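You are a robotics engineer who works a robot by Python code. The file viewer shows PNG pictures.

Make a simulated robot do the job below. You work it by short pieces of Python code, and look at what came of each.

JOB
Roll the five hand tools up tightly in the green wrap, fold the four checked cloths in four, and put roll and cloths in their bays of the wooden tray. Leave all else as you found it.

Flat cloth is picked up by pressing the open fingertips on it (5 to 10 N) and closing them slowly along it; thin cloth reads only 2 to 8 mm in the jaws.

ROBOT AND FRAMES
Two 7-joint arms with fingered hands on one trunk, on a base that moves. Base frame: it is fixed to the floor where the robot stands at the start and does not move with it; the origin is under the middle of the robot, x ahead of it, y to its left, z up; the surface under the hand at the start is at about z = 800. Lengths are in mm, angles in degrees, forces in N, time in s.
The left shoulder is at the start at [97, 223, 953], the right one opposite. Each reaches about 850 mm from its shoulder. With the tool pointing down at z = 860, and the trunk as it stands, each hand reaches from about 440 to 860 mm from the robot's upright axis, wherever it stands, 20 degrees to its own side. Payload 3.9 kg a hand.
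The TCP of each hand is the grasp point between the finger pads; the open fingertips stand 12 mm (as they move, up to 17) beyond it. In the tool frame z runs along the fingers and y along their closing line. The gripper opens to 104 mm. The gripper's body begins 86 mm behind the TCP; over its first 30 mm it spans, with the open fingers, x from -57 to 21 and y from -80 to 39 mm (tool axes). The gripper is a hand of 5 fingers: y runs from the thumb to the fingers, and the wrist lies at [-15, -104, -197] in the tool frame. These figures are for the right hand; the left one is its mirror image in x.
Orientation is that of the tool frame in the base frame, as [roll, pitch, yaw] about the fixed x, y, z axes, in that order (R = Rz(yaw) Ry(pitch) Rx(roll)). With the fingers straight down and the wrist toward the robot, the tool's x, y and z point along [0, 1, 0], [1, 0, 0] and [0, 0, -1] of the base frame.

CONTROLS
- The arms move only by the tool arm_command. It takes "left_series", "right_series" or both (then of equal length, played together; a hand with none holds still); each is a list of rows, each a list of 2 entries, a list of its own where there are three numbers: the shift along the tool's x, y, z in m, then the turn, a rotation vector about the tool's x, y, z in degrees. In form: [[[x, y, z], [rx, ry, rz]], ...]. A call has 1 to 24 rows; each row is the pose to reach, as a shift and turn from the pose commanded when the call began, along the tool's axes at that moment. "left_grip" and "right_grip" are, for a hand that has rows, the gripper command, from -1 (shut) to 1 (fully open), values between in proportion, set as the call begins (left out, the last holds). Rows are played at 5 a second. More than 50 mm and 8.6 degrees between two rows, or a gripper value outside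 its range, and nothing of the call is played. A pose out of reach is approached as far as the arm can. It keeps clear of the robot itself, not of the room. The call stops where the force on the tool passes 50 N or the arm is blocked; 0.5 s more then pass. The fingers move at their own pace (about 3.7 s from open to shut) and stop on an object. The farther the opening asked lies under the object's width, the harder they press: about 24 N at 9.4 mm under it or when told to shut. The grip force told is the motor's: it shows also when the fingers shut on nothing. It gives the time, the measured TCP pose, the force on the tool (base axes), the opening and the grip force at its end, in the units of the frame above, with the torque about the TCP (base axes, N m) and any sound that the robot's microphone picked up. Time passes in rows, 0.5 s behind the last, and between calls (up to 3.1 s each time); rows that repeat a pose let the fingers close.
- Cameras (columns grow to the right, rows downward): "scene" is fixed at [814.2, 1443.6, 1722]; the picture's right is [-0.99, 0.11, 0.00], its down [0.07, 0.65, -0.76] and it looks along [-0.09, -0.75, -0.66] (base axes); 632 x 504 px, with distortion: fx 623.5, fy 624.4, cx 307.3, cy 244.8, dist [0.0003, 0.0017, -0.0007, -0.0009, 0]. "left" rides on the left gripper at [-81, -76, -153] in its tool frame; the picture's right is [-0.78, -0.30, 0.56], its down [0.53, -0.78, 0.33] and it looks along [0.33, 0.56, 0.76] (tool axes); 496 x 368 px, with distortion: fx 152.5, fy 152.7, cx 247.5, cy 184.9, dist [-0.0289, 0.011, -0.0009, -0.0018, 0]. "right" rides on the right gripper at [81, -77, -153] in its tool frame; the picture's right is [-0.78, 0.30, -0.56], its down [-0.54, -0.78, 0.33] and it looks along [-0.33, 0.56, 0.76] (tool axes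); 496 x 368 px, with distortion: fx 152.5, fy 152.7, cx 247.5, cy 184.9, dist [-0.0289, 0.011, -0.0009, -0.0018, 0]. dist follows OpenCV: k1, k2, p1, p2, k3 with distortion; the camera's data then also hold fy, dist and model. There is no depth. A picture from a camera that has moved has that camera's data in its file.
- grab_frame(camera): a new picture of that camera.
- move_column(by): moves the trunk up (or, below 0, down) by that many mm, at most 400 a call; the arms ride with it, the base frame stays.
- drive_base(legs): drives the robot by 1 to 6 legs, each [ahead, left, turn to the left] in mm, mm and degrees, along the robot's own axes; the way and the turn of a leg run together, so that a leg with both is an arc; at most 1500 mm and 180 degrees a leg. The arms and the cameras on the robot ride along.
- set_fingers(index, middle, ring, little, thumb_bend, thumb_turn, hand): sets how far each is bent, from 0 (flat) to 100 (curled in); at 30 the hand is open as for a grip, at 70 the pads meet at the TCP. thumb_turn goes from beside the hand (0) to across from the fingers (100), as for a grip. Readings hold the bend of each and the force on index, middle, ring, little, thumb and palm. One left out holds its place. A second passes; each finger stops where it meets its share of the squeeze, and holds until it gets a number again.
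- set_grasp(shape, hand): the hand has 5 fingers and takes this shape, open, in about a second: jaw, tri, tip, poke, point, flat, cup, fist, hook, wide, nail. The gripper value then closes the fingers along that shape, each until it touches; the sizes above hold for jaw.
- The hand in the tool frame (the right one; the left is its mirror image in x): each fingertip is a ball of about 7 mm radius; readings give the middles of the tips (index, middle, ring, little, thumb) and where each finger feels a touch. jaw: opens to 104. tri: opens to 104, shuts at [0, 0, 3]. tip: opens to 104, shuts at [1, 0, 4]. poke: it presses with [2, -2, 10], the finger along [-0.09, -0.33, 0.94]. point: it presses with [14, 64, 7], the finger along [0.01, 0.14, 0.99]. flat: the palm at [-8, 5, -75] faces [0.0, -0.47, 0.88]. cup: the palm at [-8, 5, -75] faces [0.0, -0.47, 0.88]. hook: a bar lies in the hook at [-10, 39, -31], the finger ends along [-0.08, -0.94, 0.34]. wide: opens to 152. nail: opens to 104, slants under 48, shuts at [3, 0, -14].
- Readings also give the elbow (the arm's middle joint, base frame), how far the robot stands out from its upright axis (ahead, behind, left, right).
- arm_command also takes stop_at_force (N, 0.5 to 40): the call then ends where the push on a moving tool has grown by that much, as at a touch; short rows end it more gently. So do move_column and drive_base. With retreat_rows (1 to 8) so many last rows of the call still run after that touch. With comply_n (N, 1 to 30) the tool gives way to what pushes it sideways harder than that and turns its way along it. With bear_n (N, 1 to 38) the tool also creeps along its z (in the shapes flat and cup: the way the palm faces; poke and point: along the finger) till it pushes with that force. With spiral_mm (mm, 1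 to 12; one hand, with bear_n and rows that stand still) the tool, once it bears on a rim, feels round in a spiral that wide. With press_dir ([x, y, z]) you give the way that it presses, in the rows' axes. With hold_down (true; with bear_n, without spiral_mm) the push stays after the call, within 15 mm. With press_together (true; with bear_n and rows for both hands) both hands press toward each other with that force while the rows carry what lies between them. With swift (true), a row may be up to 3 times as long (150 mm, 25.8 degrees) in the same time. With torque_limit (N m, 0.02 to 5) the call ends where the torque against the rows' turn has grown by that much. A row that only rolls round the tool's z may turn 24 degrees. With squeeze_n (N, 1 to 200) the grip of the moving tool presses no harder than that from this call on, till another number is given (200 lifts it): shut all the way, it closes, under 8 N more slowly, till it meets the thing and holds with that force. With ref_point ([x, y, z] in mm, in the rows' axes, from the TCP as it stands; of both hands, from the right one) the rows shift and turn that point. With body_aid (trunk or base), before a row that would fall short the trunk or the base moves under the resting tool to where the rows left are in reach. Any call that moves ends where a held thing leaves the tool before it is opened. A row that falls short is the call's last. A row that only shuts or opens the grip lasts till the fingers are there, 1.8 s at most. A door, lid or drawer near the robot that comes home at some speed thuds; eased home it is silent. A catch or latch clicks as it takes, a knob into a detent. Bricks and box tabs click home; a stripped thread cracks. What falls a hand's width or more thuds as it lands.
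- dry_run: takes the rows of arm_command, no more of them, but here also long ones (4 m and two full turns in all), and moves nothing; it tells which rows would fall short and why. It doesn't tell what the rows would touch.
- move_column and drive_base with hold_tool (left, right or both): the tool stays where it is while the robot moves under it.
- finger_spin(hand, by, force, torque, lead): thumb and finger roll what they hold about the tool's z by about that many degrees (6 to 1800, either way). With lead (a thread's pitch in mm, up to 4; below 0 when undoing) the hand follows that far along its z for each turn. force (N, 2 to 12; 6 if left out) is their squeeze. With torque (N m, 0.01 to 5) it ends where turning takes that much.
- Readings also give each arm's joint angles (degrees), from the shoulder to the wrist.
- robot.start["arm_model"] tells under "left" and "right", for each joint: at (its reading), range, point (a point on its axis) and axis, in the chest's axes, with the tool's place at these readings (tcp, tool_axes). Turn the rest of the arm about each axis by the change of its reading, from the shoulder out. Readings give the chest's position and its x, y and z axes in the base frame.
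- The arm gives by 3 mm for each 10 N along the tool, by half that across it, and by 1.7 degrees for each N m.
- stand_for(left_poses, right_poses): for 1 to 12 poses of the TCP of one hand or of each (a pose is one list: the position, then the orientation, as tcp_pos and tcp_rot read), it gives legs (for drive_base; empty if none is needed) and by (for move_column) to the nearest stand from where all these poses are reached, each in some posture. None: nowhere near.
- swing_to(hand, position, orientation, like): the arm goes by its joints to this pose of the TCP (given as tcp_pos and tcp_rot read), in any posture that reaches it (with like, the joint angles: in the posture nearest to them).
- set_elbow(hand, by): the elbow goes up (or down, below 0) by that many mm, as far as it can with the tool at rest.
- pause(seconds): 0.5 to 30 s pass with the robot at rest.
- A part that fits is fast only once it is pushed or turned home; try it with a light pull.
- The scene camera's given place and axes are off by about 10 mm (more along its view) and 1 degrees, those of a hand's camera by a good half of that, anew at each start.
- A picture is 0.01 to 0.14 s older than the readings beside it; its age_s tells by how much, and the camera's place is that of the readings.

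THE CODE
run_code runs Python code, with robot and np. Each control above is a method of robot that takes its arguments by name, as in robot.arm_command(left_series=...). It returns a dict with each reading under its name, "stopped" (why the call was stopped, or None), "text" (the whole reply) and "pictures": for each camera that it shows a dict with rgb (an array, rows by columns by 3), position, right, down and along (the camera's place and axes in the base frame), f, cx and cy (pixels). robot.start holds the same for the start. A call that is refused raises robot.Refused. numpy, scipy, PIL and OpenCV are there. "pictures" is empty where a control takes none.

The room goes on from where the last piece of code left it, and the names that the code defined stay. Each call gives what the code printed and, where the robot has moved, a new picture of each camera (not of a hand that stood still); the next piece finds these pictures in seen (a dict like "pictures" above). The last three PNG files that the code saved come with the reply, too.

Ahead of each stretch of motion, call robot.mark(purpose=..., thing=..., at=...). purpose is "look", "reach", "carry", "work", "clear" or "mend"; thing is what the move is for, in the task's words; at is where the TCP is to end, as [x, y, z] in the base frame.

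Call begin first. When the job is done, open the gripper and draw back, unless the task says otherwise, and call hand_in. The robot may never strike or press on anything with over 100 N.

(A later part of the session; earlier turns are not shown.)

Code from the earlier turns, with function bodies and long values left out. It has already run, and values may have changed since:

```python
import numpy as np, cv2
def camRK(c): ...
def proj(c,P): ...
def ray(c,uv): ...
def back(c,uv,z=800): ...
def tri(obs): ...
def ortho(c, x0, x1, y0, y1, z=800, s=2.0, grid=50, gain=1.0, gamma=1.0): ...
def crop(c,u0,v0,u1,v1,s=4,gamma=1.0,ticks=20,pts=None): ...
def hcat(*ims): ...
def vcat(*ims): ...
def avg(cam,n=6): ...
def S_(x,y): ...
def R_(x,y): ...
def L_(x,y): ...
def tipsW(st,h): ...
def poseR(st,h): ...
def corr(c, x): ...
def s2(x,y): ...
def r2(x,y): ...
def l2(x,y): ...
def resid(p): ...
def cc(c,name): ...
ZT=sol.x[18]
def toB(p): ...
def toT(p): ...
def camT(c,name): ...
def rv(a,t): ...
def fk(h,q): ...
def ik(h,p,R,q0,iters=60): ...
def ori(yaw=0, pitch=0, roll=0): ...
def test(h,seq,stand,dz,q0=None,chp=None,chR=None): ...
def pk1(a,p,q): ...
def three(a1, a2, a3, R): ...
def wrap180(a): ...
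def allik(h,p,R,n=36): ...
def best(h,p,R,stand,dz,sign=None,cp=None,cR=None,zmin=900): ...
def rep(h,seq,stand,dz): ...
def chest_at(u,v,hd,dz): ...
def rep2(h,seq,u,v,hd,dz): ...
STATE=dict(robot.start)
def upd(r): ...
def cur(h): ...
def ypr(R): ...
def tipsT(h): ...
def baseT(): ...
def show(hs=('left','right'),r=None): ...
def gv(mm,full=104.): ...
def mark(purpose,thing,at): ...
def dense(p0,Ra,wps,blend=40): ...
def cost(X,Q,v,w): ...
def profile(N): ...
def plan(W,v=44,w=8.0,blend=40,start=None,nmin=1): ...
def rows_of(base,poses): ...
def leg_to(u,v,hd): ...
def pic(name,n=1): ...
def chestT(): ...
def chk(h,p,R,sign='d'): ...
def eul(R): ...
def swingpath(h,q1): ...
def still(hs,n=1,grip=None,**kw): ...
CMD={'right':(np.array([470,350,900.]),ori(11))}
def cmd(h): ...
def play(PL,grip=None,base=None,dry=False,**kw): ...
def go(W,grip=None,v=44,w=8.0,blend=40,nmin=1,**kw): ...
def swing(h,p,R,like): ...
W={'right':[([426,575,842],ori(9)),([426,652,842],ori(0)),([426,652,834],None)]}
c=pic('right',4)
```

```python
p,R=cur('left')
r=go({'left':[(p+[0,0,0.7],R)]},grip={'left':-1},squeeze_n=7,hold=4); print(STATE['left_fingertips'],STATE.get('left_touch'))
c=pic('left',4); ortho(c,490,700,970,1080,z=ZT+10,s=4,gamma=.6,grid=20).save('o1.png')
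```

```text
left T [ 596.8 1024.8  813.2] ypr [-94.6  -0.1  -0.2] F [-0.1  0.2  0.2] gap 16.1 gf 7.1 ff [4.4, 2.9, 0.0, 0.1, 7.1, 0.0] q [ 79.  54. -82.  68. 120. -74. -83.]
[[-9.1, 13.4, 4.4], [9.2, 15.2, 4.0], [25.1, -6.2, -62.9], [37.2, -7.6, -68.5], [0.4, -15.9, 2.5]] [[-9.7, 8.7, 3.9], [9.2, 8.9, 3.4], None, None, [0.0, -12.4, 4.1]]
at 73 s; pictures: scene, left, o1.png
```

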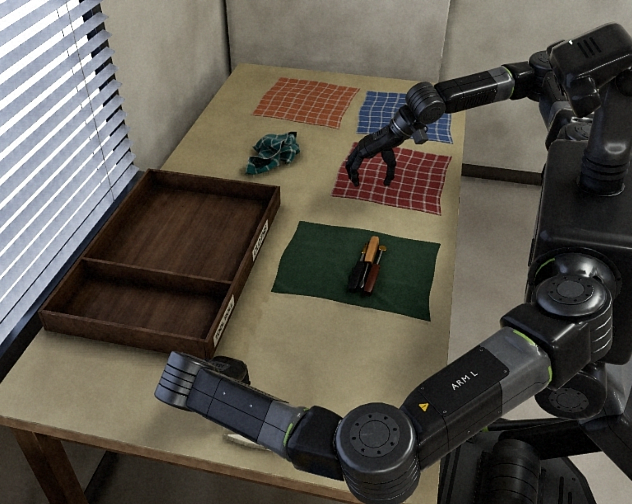

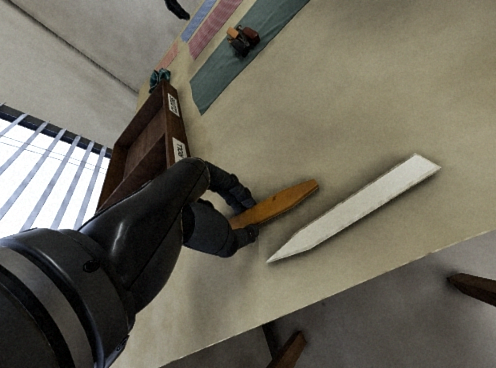

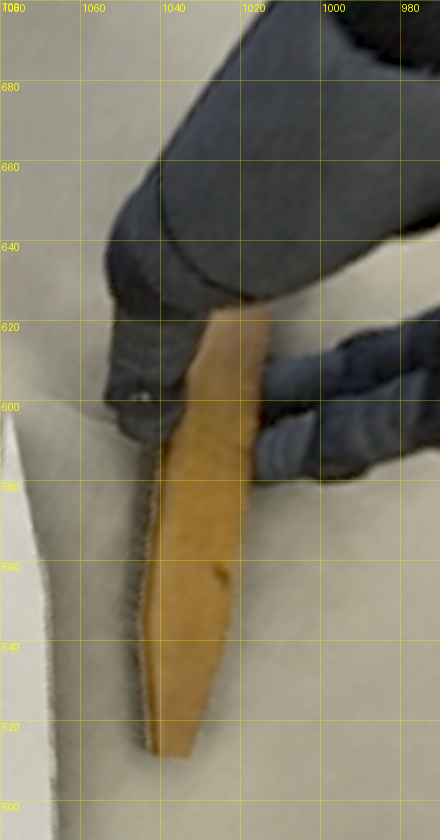

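```python
mark('carry','flat wooden hand tool',[425,595,832])
r=go({'left':[([597,1025,875],None),([425,595,880],ori(1.2)),([425,595,842],None)]})
print(STATE['left_fingertips'])
c=pic('left',4); 
hcat(ortho(c,370,480,480,720,z=ZT+19,s=4,gamma=.55,grid=20),ortho(c,370,480,480,720,z=ZT+10+29,s=4,gamma=.55,grid=20)).save('o1.png')
```

```text
left T [425.7 596.1 840.4] ypr [ 1.1 -0.5  0.2] F [ 0.3  0.1 -0.1] gap 16.1 gf 7.3 ff [4.5, 2.6, 0.0, 0.1, 7.0, 0.0] q [  83.   -4.  -94.  100.   42. -103.  109.]
[[-9.0, 13.6, 4.3], [7.5, 14.5, 3.9], [24.9, -3.8, -65.3], [37.5, -5.6, -70.5], [0.0, -17.4, 3.0]]
at 78 s; pictures: scene, left, o1.png
```

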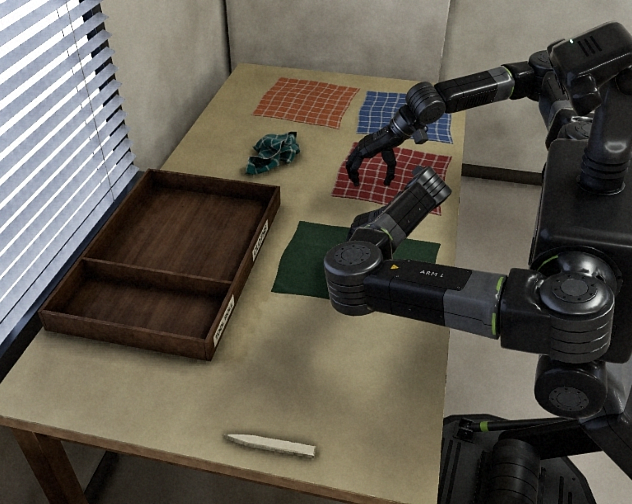

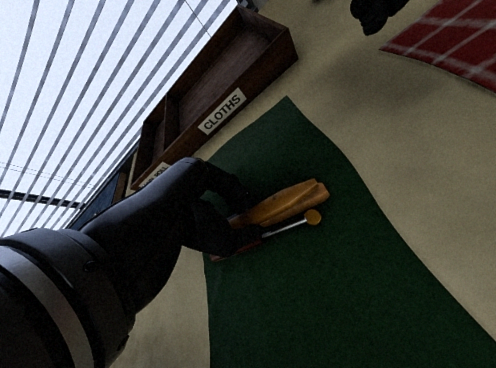

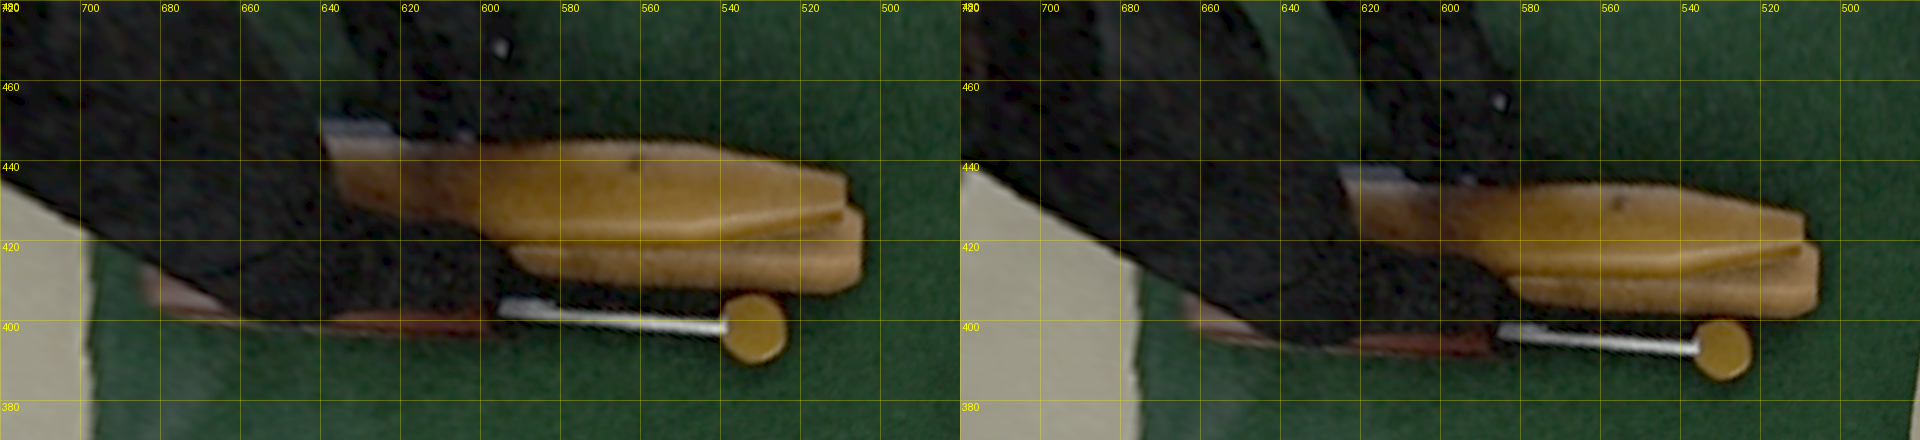

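```python
r=go({'left':[([424.5,595,828],None)]},v=3,stop_at_force=1.5)
mark('clear','flat wooden hand tool',[425,597,880])
r=still(['left'],1,{'left':gv(32)})
p,R=cmd('left')
mark('reach','white flat hand tool',[508,1075.5,813])
r=go({'left':[([p[0],p[1],885],R),([508,1075.5,880],ori(-88.5)),([508,1075.5,824],None)]})
c=pic('left',4); s=pic('scene',4)
hcat(ortho(c,420,620,1020,1130,z=ZT+8,s=4,gamma=.6,grid=20),ortho(s,330,520,460,740,z=ZT+24,s=4,gamma=.6,grid=20)).save('o1.png')
```

```text
STOPPED: stopped in row 6 (left hand): the force on the tool changed by as much as was asked; the commanded pose now lies on the row's line, as far along as the tool got
left T [425.  595.6 831.7] ypr [ 1.1 -0.4  0.3] F [0.2 0.3 0.9] gap 16.1 gf 7.2 ff [4.6, 2.7, 0.0, 0.1, 7.2, 0.0] q [  82.   -5.  -94.   99.   42. -103.  109.]
left T [425.2 595.5 831.5] ypr [ 1.2 -0.4  0.3] F [ 0.1 -0.1  0.2] gap 31.1 gf 0.0 ff [0.0, 0.0, 0.0, 0.0, 0.1, 0.0] q [  82.   -5.  -94.   99.   42. -103.  109.]
left T [ 507.5 1076.3  822.3] ypr [-88.1   0.   -0.2] F [0.1 0.  0.1] gap 31.1 gf 0.1 ff [0.0, 0.0, 0.1, 0.0, 0.1, 0.0] q [ 84.  75. -93.  91. 124. -64. -78.]
at 85 s; pictures: scene, left, o1.png
```

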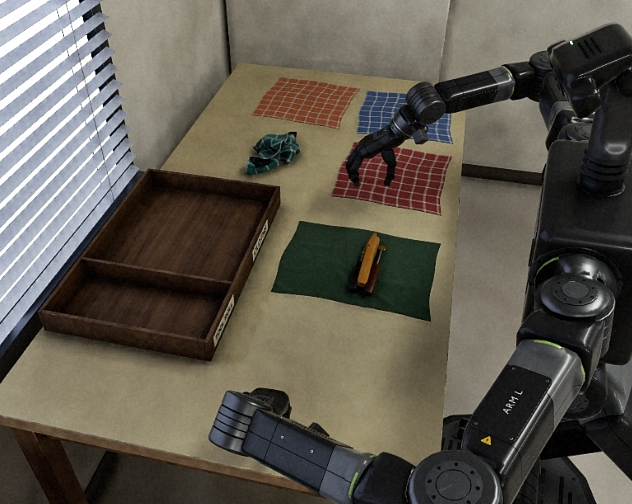

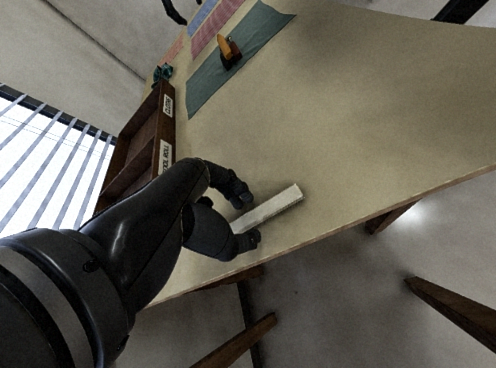

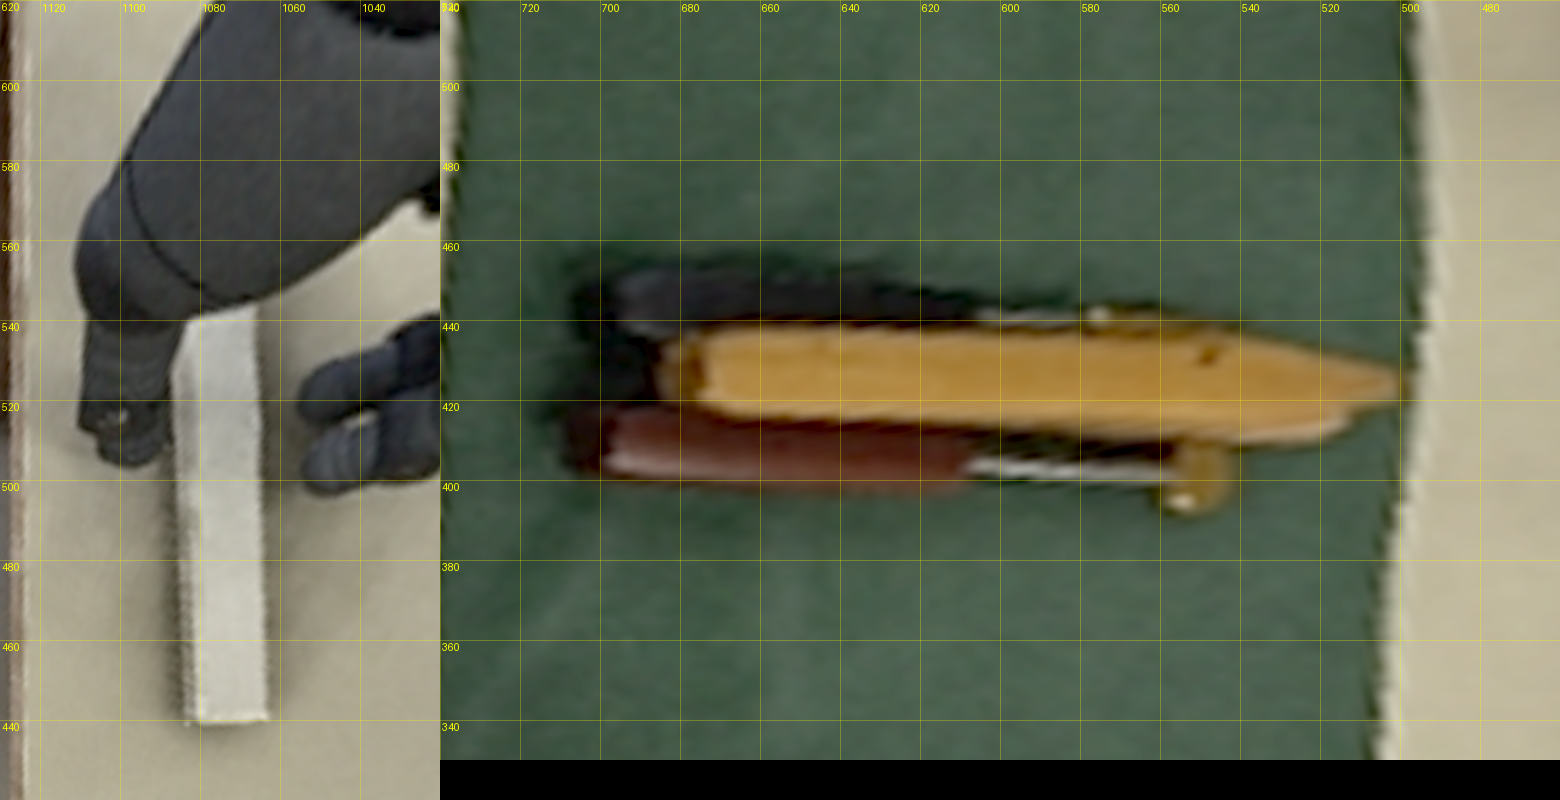

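```python
r=go({'left':[([508,1075,813.5],None)]},v=8)
r=still(['left'],1,{'left':-1},squeeze_n=7); print(STATE['left_fingertips'],STATE.get('left_touch'))
c=pic('left',4); ortho(c,420,620,1020,1130,z=ZT+11,s=4,gamma=.6,grid=20).save('o1.png')
```

```text
left T [ 507.4 1075.2  812.5] ypr [-88.1  -0.1  -0.2] F [0.5 0.2 1.6] gap 31.5 gf 0.0 ff [1.0, 0.0, 0.0, 0.0, 0.5, 0.0] q [ 83.  75. -94.  91. 124. -63. -79.]
left T [ 507.2 1074.5  812.8] ypr [-88.1  -0.1  -0.2] F [ 0.3 -0.7  2.9] gap 11.9 gf 7.3 ff [7.2, 2.8, 0.1, 0.0, 6.9, 0.0] q [ 83.  75. -93.  91. 124. -63. -79.]
[[-8.1, 12.0, 5.0], [9.2, 12.7, 3.8], [24.3, -7.2, -59.8], [36.2, -7.1, -66.3], [0.6, -15.6, 3.5]] [[-7.6, 9.8, 8.1], [9.2, 8.2, 3.8], None, None, [-1.0, -11.4, 2.4]]
at 87 s; pictures: scene, left, o1.png
```

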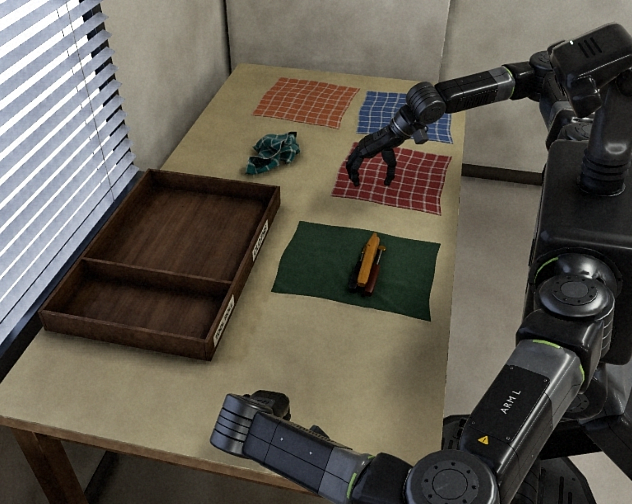

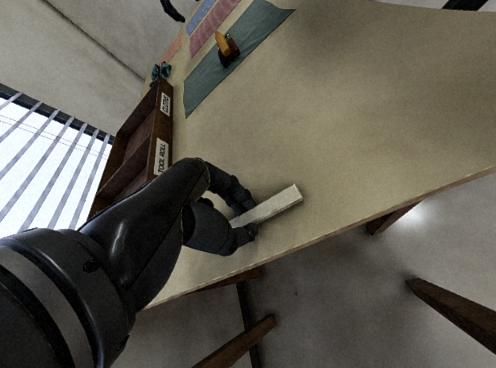

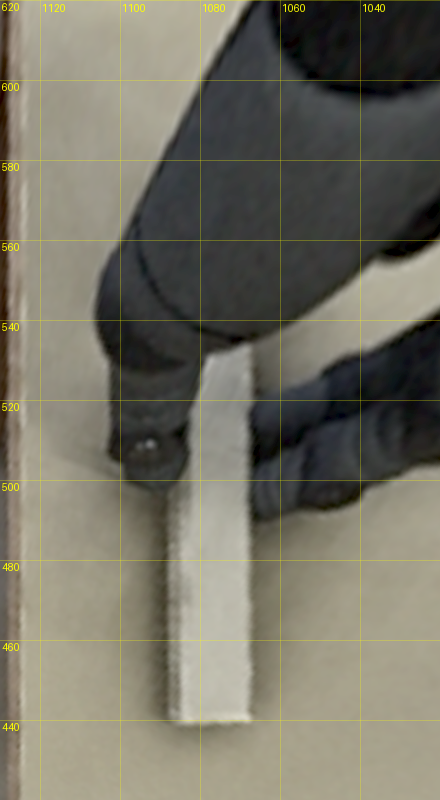

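```python
mark('carry','white flat hand tool',[426,586,844])
r=go({'left':[([507,1075,885],None),([426,586,890],ori(0.3)),([426,586,854],None)]})
print(STATE['left_fingertips'])
c=pic('left',4); 
hcat(ortho(c,370,480,480,720,z=ZT+31,s=4,gamma=.55,grid=20),ortho(c,370,480,480,720,z=ZT+11+41,s=4,gamma=.55,grid=20)).save('o1.png')
```

```text
left T [426.  585.1 854.4] ypr [ 0.4  0.2 -0.2] F [-0.3 -0.2 -0.3] gap 11.5 gf 6.7 ff [4.3, 2.8, 0.0, 0.1, 7.0, 0.0] q [  88.   -6.  -94.   98.   47. -101.  110.]
[[-8.1, 12.0, 5.0], [9.2, 12.7, 3.8], [24.6, -4.6, -65.8], [37.2, -6.4, -69.7], [0.6, -15.7, 3.2]]
at 91 s; pictures: scene, left, o1.png
```

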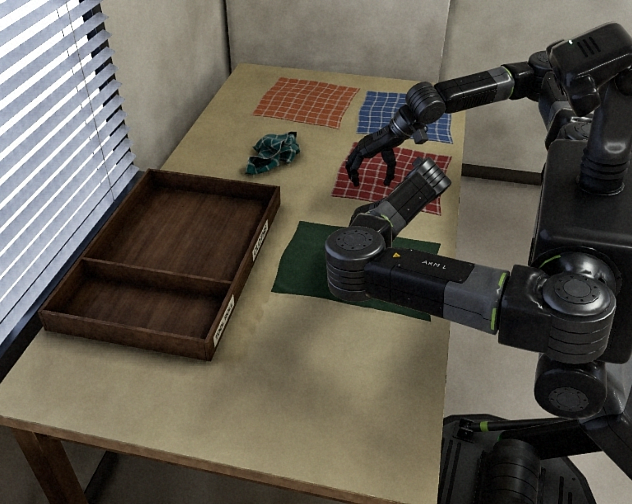

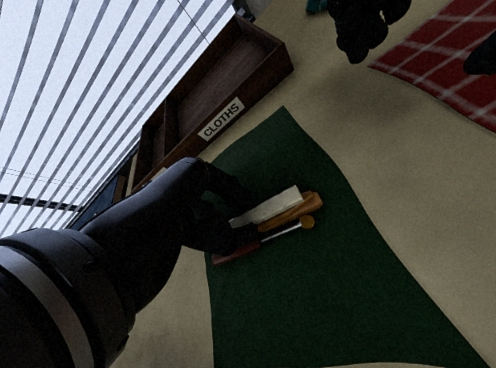

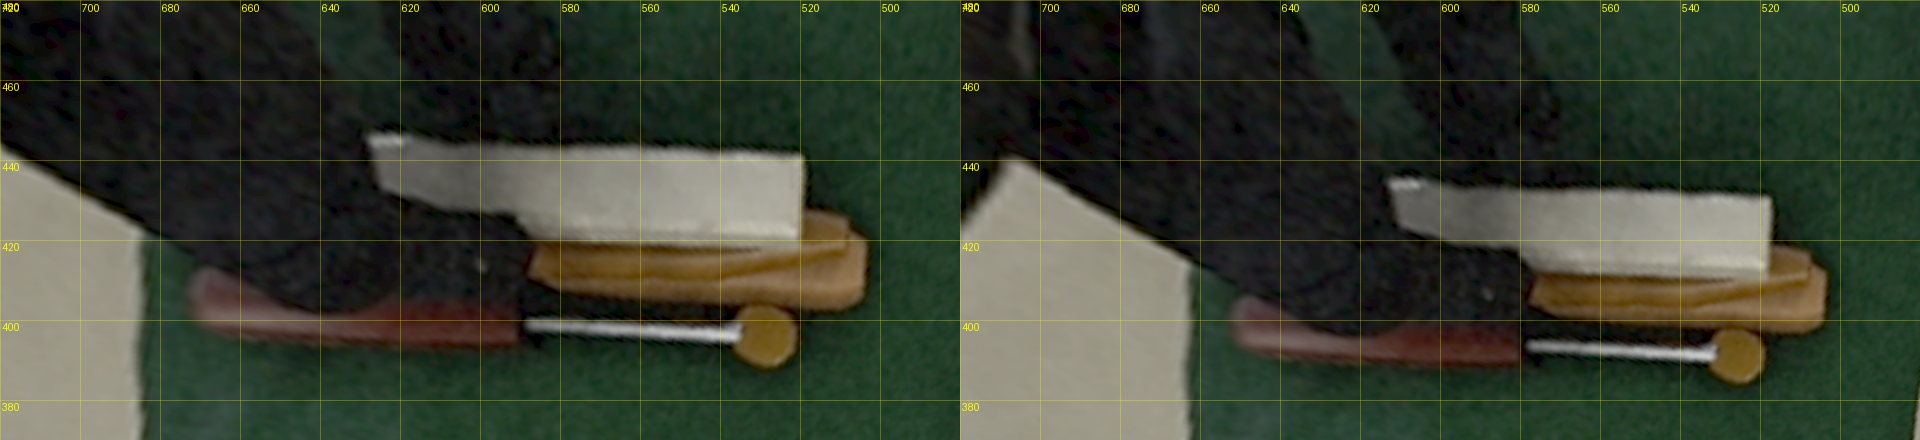

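```python
r=go({'left':[([425.5,586,840],None)]},v=3,stop_at_force=1.5)
mark('clear','white flat hand tool',[400,850,920])
r=still(['left'],1,{'left':gv(30)})
p,R=cmd('left')
r=go({'left':[([p[0],p[1],895],R),([450,860,910],ori(-12))]})
s=pic('scene',4); c=pic('right',4)
hcat(ortho(s,250,650,440,760,z=ZT+1,s=2.4,gamma=.7),ortho(c,250,650,440,760,z=ZT+1,s=2.4,gamma=.7)).save('o1.png')
Lq=[([300,703,813],ori(-12)),([330,703,880],ori(-12,10)),([480,703,825],ori(-12,45)),([425,660,820],ori(0,-30,-12)),([460,660,830],ori(0,60,-12))]
Rq=[([300,500,813],ori(12)),([330,500,880],ori(12,10)),([480,500,825],ori(12,45)),([425,540,820],ori(0,-30,12)),([460,540,830],ori(0,60,12))]
for u in [-60,-100,-140,-180]:
    print(u,rep2('left',Lq,u,600,0,0),rep2('right',Rq,u,600,0,0))
print(ori(0,0,12)@[0,0,-1])
```

```text
STOPPED: stopped in row 7 (left hand): the force on the tool changed by as much as was asked; the commanded pose now lies on the row's line, as far along as the tool got
left T [425.9 584.5 842.7] ypr [ 0.3  0.2 -0.2] F [-0.   0.4  0.7] gap 11.9 gf 7.5 ff [4.9, 2.6, 0.0, 0.0, 7.6, 0.0] q [  86.   -6.  -96.   98.   46. -100.  110.]
left T [425.2 586.3 842.6] ypr [ 0.4  0.2 -0.3] F [ 0.1  0.  -0.1] gap 29.7 gf 0.0 ff [0.1, 0.0, 0.1, 0.1, 0.0, 0.1] q [  86.   -6.  -96.   98.   46. -100.  110.]
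left T [450.2 859.8 910.9] ypr [-12.1  -0.1  -0. ] F [ 0.1 -0.3 -0.1] gap 29.7 gf 0.1 ff [0.0, 0.1, 0.0, 0.0, 0.0, 0.1] q [ 96.  52. -92. 139.  52. -84.  84.]
-60 [5, 14, 32, 21, 25] [5, 14, 32, 21, 26]
-100 [12, 22, 18, 28, -1] [12, 22, 17, 28, -1]
-140 [20, 30, -1, 35, -1] [20, 31, -1, 35, -1]
-180 [28, 40, -1, 44, -1] [28, 40, -1, 44, -1]
[ 0.  -0.2  1. ]
at 97 s; pictures: scene, left, o1.png
```

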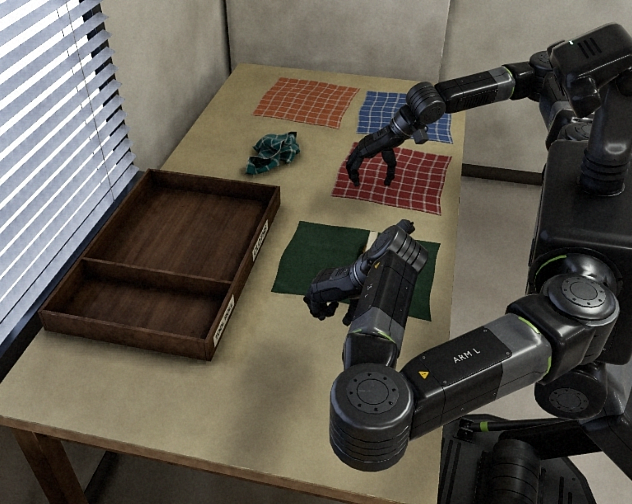

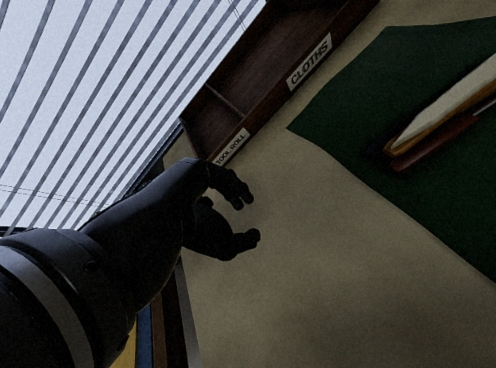

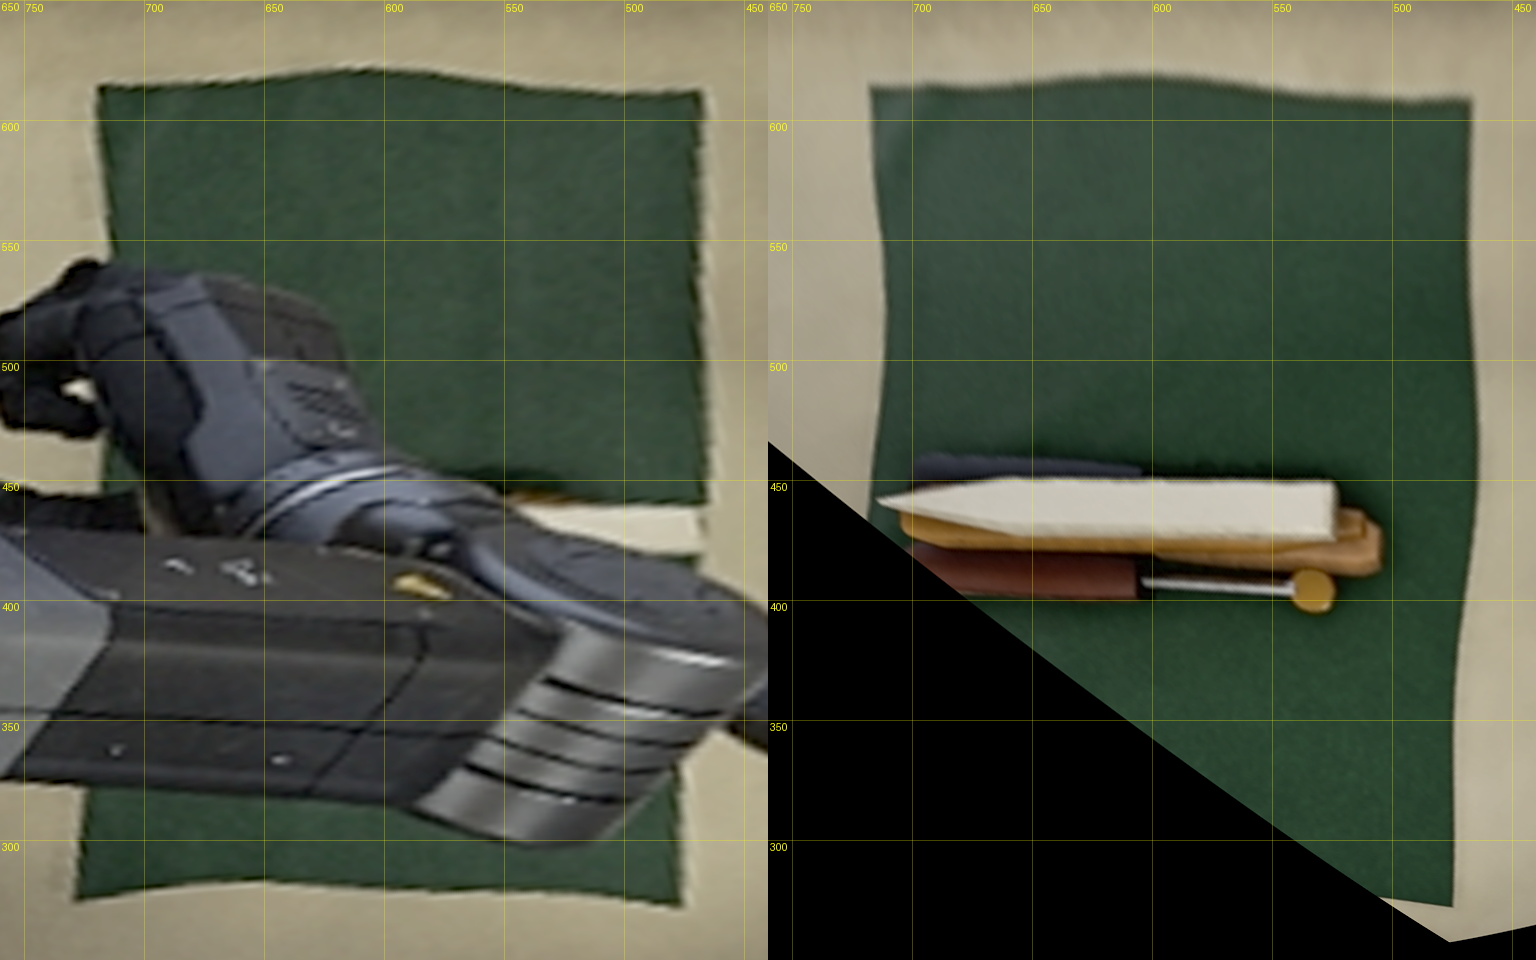

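```python
mark('reach','green wrap',[310,745,910])
def drive(u,v,hd,**kw):
    r=upd(robot.drive_base(legs=[leg_to(u,v,hd)],**kw)); CMD.clear(); show(r=r); print('base',baseT()); return r
r=drive(-85,600,0)
r=upd(robot.set_grasp(shape='jaw',hand='left'))
W={'left':[([304,700,850],ori(-10)),([304,700,813],None),([340,700,880],ori(-10,12)),([480,700,830],ori(-10,45))],'right':[([304,502,850],ori(10)),([304,502,813],None),([340,502,880],ori(10,12)),([480,502,830],ori(10,45))]}
d=go(W,dry=True)
```

```text
left T [307.2 742.6 911. ] ypr [-5.  -0.1  0.1] F [ 0.2  0.3 -0.2] gap 29.7 gf 0.0 ff [0.0, 0.0, 0.0, 0.1, 0.0, 0.0] q [ 96.  52. -92. 139.  52. -84.  84.]
right T [363.9 284.8 897.3] ypr [18.3 -0.2  0.4] F [-0.1 -0.3  0. ] gap 56.3 gf 0.0 ff [0.0, 0.0, 0.1, 0.1, 0.0, 0.0] q [100.  80. -99. 120.  72. -52.  28.]
base [-89.1 599.    0. ]
dry 13 every row is in reach
left fingertips at the last pose, as now bent (base frame): [[704.0, 494.0, 788.0], [711.0, 509.0, 785.0], [717.0, 524.0, 792.0], [738.0, 532.0, 804.0], [635.0, 537.0, 870.0]]
right fingertips at the last pose, as now bent (base frame): [[635.0, 332.0, 803.0], [632.0, 315.0, 803.0], [633.0, 298.0, 805.0], [641.0, 282.0, 812.0], [585.0, 333.0, 853.0]]
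at 100 s; pictures: scene, right, left
```

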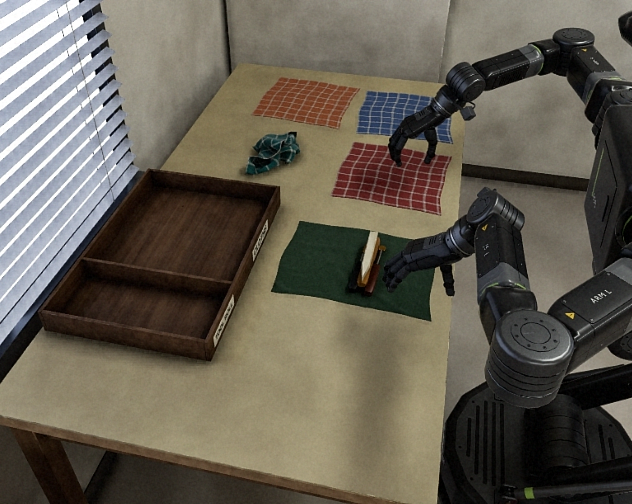

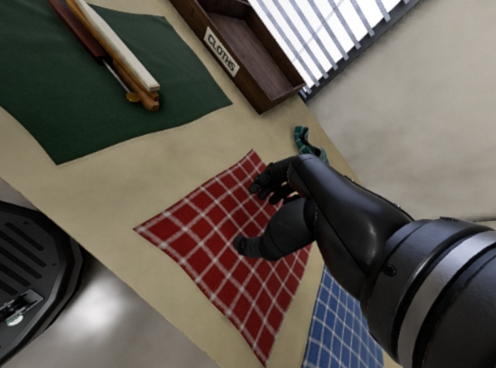

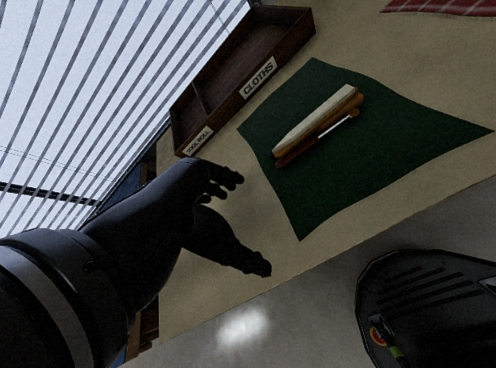

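```python
mark('reach','green wrap',[306,700,813])
r=go({'left':[([306,700,860],ori(-10)),([306,700,816],None)],'right':[([303,502,870],ori(10)),([303,502,816],None)]},grip={'left':gv(32),'right':gv(32)},v=26)
if STATE['left_finger_gap']>35: still(['left','right'],2)
r=still(['left','right'],5,bear_n=6)
print(STATE['left_fingertips'],STATE['right_fingertips'])
```

```text
left T [307.  699.8 815.5] ypr [-9.9  0.2 -0. ] F [0.  0.2 0. ] gap 30.1 gf 0.0 ff [0.0, 0.0, 0.0, 0.0, 0.0, 0.0] q [  84.   43. -100.  133.   34.  -79.   88.]
right T [302.9 502.4 815.7] ypr [10.1 -0.  -0.1] F [-0.  -0.2  0.2] gap 32.5 gf 0.2 ff [0.0, 0.1, 0.1, 0.0, 0.0, 0.0] q [  86.   42. -104.  133.   34.  -79.   90.]
left T [306.8 699.3 812.7] ypr [-9.9  0.   0. ] F [0.1 0.6 5.6] gap 32.2 gf 0.0 ff [0.0, 0.1, 0.1, 0.1, 0.0, 0.0] q [  83.   43. -100.  132.   34.  -79.   88.]
right T [302.7 502.6 812.2] ypr [10.1 -0.1 -0.1] F [-0.  -0.6  7.2] gap 33.2 gf 0.1 ff [0.1, 0.0, 0.0, 0.0, 0.0, 0.0] q [  86.   42. -104.  133.   33.  -78.   90.]
[[-5.6, 23.1, 3.9], [11.2, 22.5, 4.5], [26.3, 24.1, -0.1], [42.1, 25.1, -11.4], [0.1, -23.0, 2.5]] [[5.5, 23.3, 3.6], [-11.1, 22.7, 3.5], [-27.9, 23.5, 0.6], [-42.9, 25.1, -12.0], [-0.2, -24.0, 3.4]]
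at 105 s; pictures: scene, right, left
```

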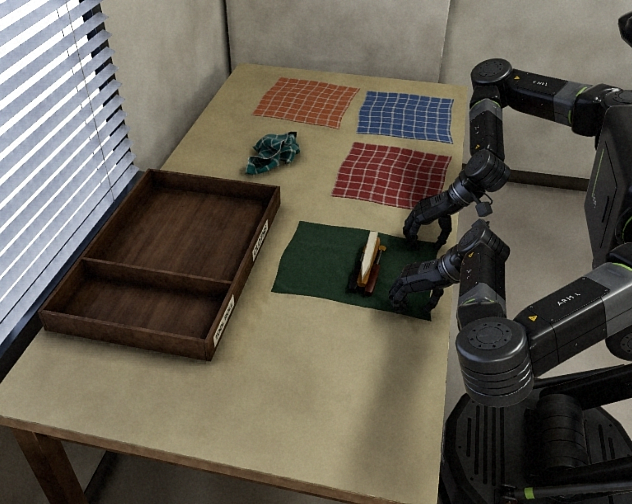

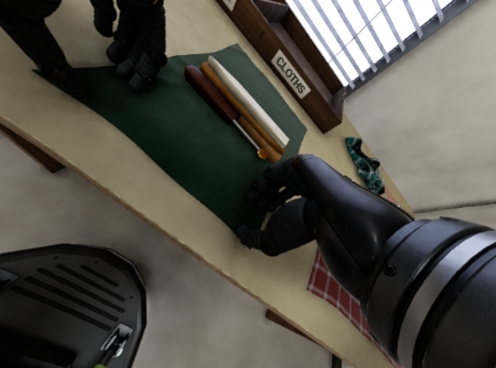

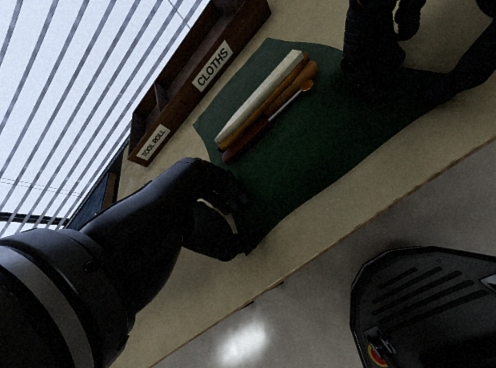

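```python
mark('work','green wrap',[322,697,813])
def pinch(hs,shift,n=7,bear=6,sq=24,extra=2,g=-1):
    rows=[[[0,shift*min(1,(i+1)/(n-1))/1000,0],[0,0,0]] for i in range(n+extra)]
    r=upd(robot.arm_command(**{h+'_series':rows for h in hs},**{h+'_grip':g for h in hs},bear_n=bear,squeeze_n=sq))
    for h in hs: CMD.pop(h,None)
    show(hs,r)
    for h in hs: print(STATE[h+'_fingertips'])
    return r
r=pinch(['left','right'],16)
cl=pic('left',4); cr=pic('right',4); s=pic('scene',4)
vcat(hcat(crop(cr,0,0,330,300,s=3,gamma=.5,ticks=0),crop(cl,166,0,496,300,s=3,gamma=.45,ticks=0)),crop(s,330,200,470,335,s=5,gamma=.5,ticks=0)).save('a.png')
```

```text
left T [322.9 696.6 813.9] ypr [-9.9 -0.2  0. ] F [0.4 0.9 6.2] gap 0.0 gf 24.0 ff [0.0, 0.3, 0.1, 0.0, 0.0, 0.1] q [  84.   42. -100.  130.   35.  -77.   86.]
right T [318.9 505.4 813. ] ypr [10.1 -0.1 -0.1] F [-0.3 -0.3  5.4] gap 0.0 gf 23.9 ff [0.0, 0.1, 0.1, 0.0, 0.0, 0.1] q [  86.   41. -103.  130.   35.  -77.   89.]
[[-5.7, 4.5, 4.4], [6.5, 3.2, 5.0], [27.0, 0.0, -0.6], [43.1, 1.4, -11.7], [-0.7, -8.0, 3.8]]
[[5.9, 4.0, 3.8], [-10.1, 2.3, 4.9], [-27.9, -1.4, 0.2], [-44.0, 2.3, -12.1], [0.2, -7.7, 2.6]]
at 108 s; pictures: scene, right, left, a.png
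```

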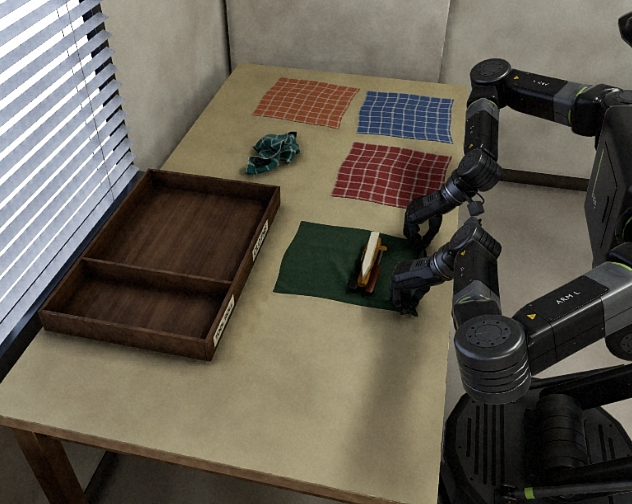

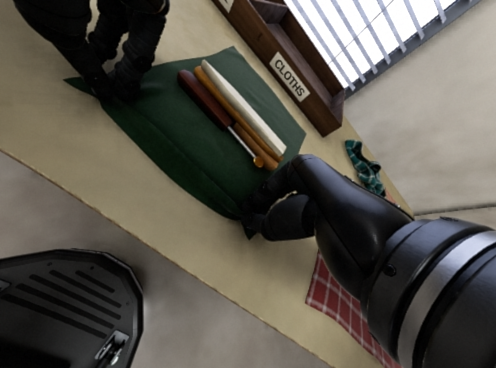

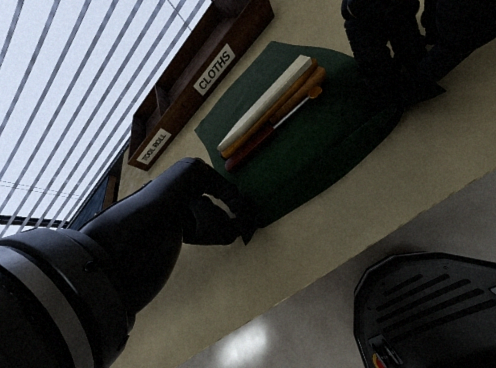

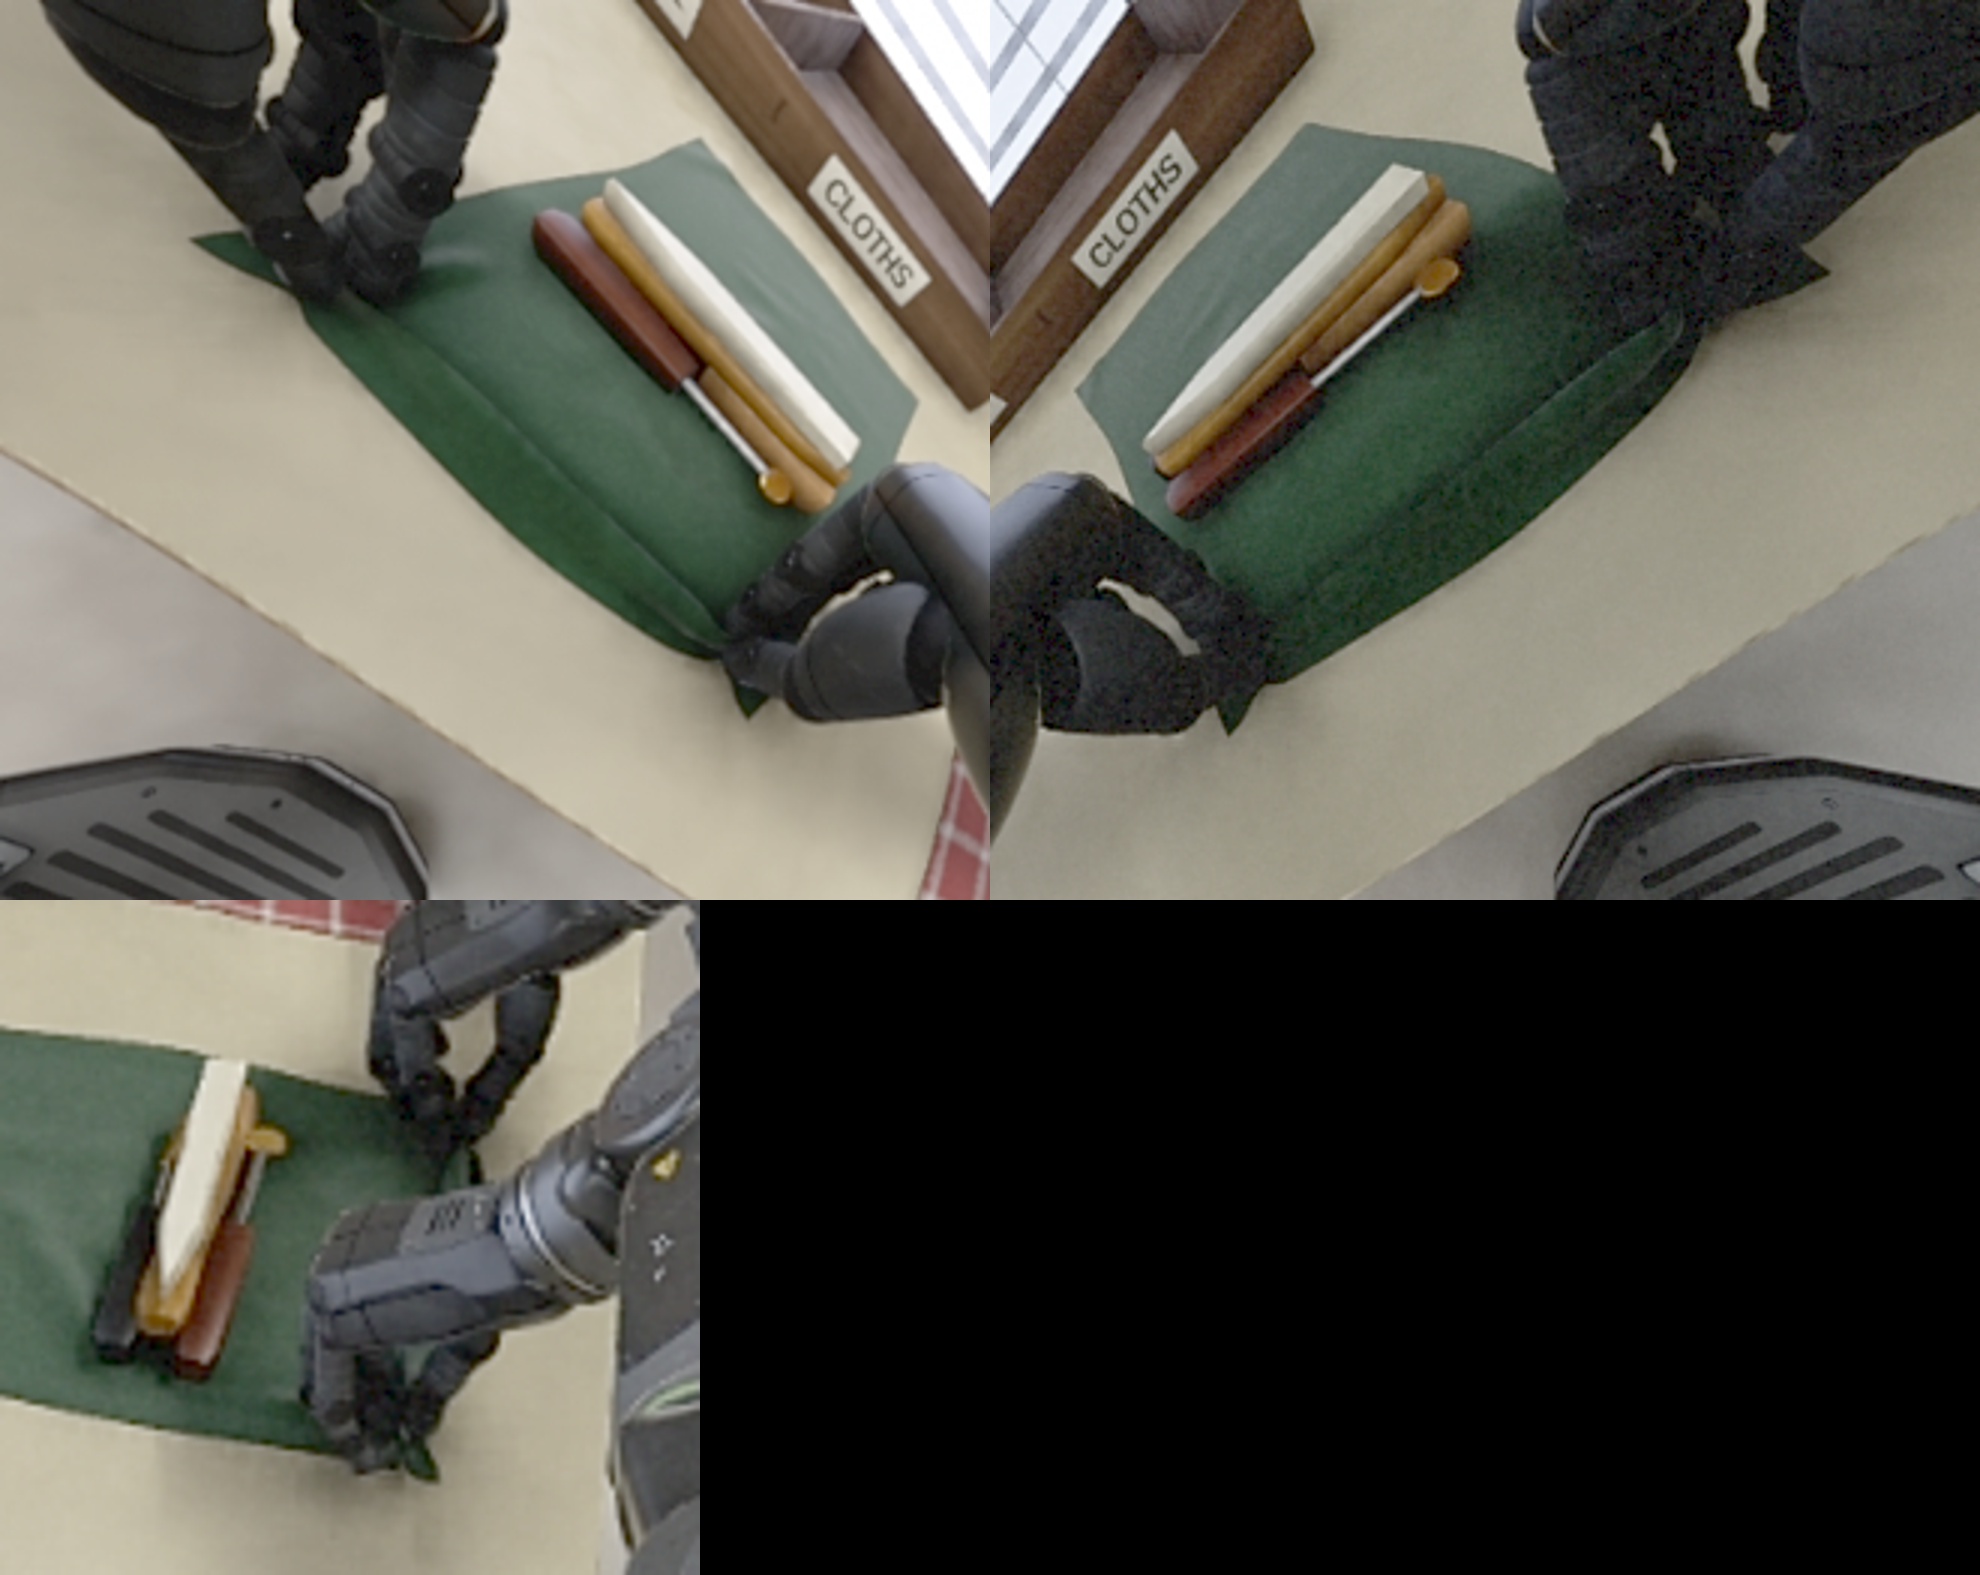

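```python
CAMP={'left':np.array([-81,-76,-153.]),'right':np.array([81,-77,-153.])}
def camgap(PL):
    return min(np.linalg.norm((a[0]+a[1]@CAMP['left'])-(b[0]+b[1]@CAMP['right'])) for a,b in zip(PL['left'],PL['right']))
def sym(pts,vc,half):
    # pts: (u,z,yaw_out,pitch,roll_out[,half])
    W={'left':[],'right':[]}
    for q in pts:
        hf=q[5] if len(q)>5 else half
        W['left'].append(([q[0],vc+hf,q[1]],ori(-q[2],q[3],-q[4]))); W['right'].append(([q[0],vc-hf,q[1]],ori(q[2],q[3],q[4])))
    return W
def views(g=.5):
    global cl,cr,s
    cl=pic('left',4); cr=pic('right',4); s=pic('scene',4)
    return cl,cr,s
def look(box=(270,190,470,340),k=5,name='a.png'):
    views()
    vcat(hcat(crop(cr,0,0,330,300,s=2.8,gamma=.5,ticks=0),crop(cl,166,0,496,300,s=2.8,gamma=.45,ticks=0)),crop(s,*box,s=k,gamma=.5,ticks=0)).save(name)
W=sym([(330,845,8,5,4),(362,874,5,12,9)],601,97)
PL=plan(W,v=18,w=5,start={h:cmd(h) for h in W}); print(camgap(PL))
mark('work','green wrap',[362,698,874])
r=play(PL); look()
```

```text
61.881583830391655
left T [361.3 697.8 870.8] ypr [-5.2 12.2 -8.9] F [-0.2  0.2 -0.1] gap 0.0 gf 24.2 ff [0.1, 0.0, 0.0, 0.0, 0.1, 0.0] q [ 90.  43. -90. 117.  64. -73.  76.]
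right T [362.3 504.  871.4] ypr [ 4.9 11.9  9. ] F [0.3 0.2 0.2] gap 0.0 gf 23.7 ff [0.0, 0.0, 0.0, 0.0, 0.1, 0.0] q [ 93.  43. -94. 117.  64. -71.  78.]
at 110 s; pictures: scene, right, left, a.png
```

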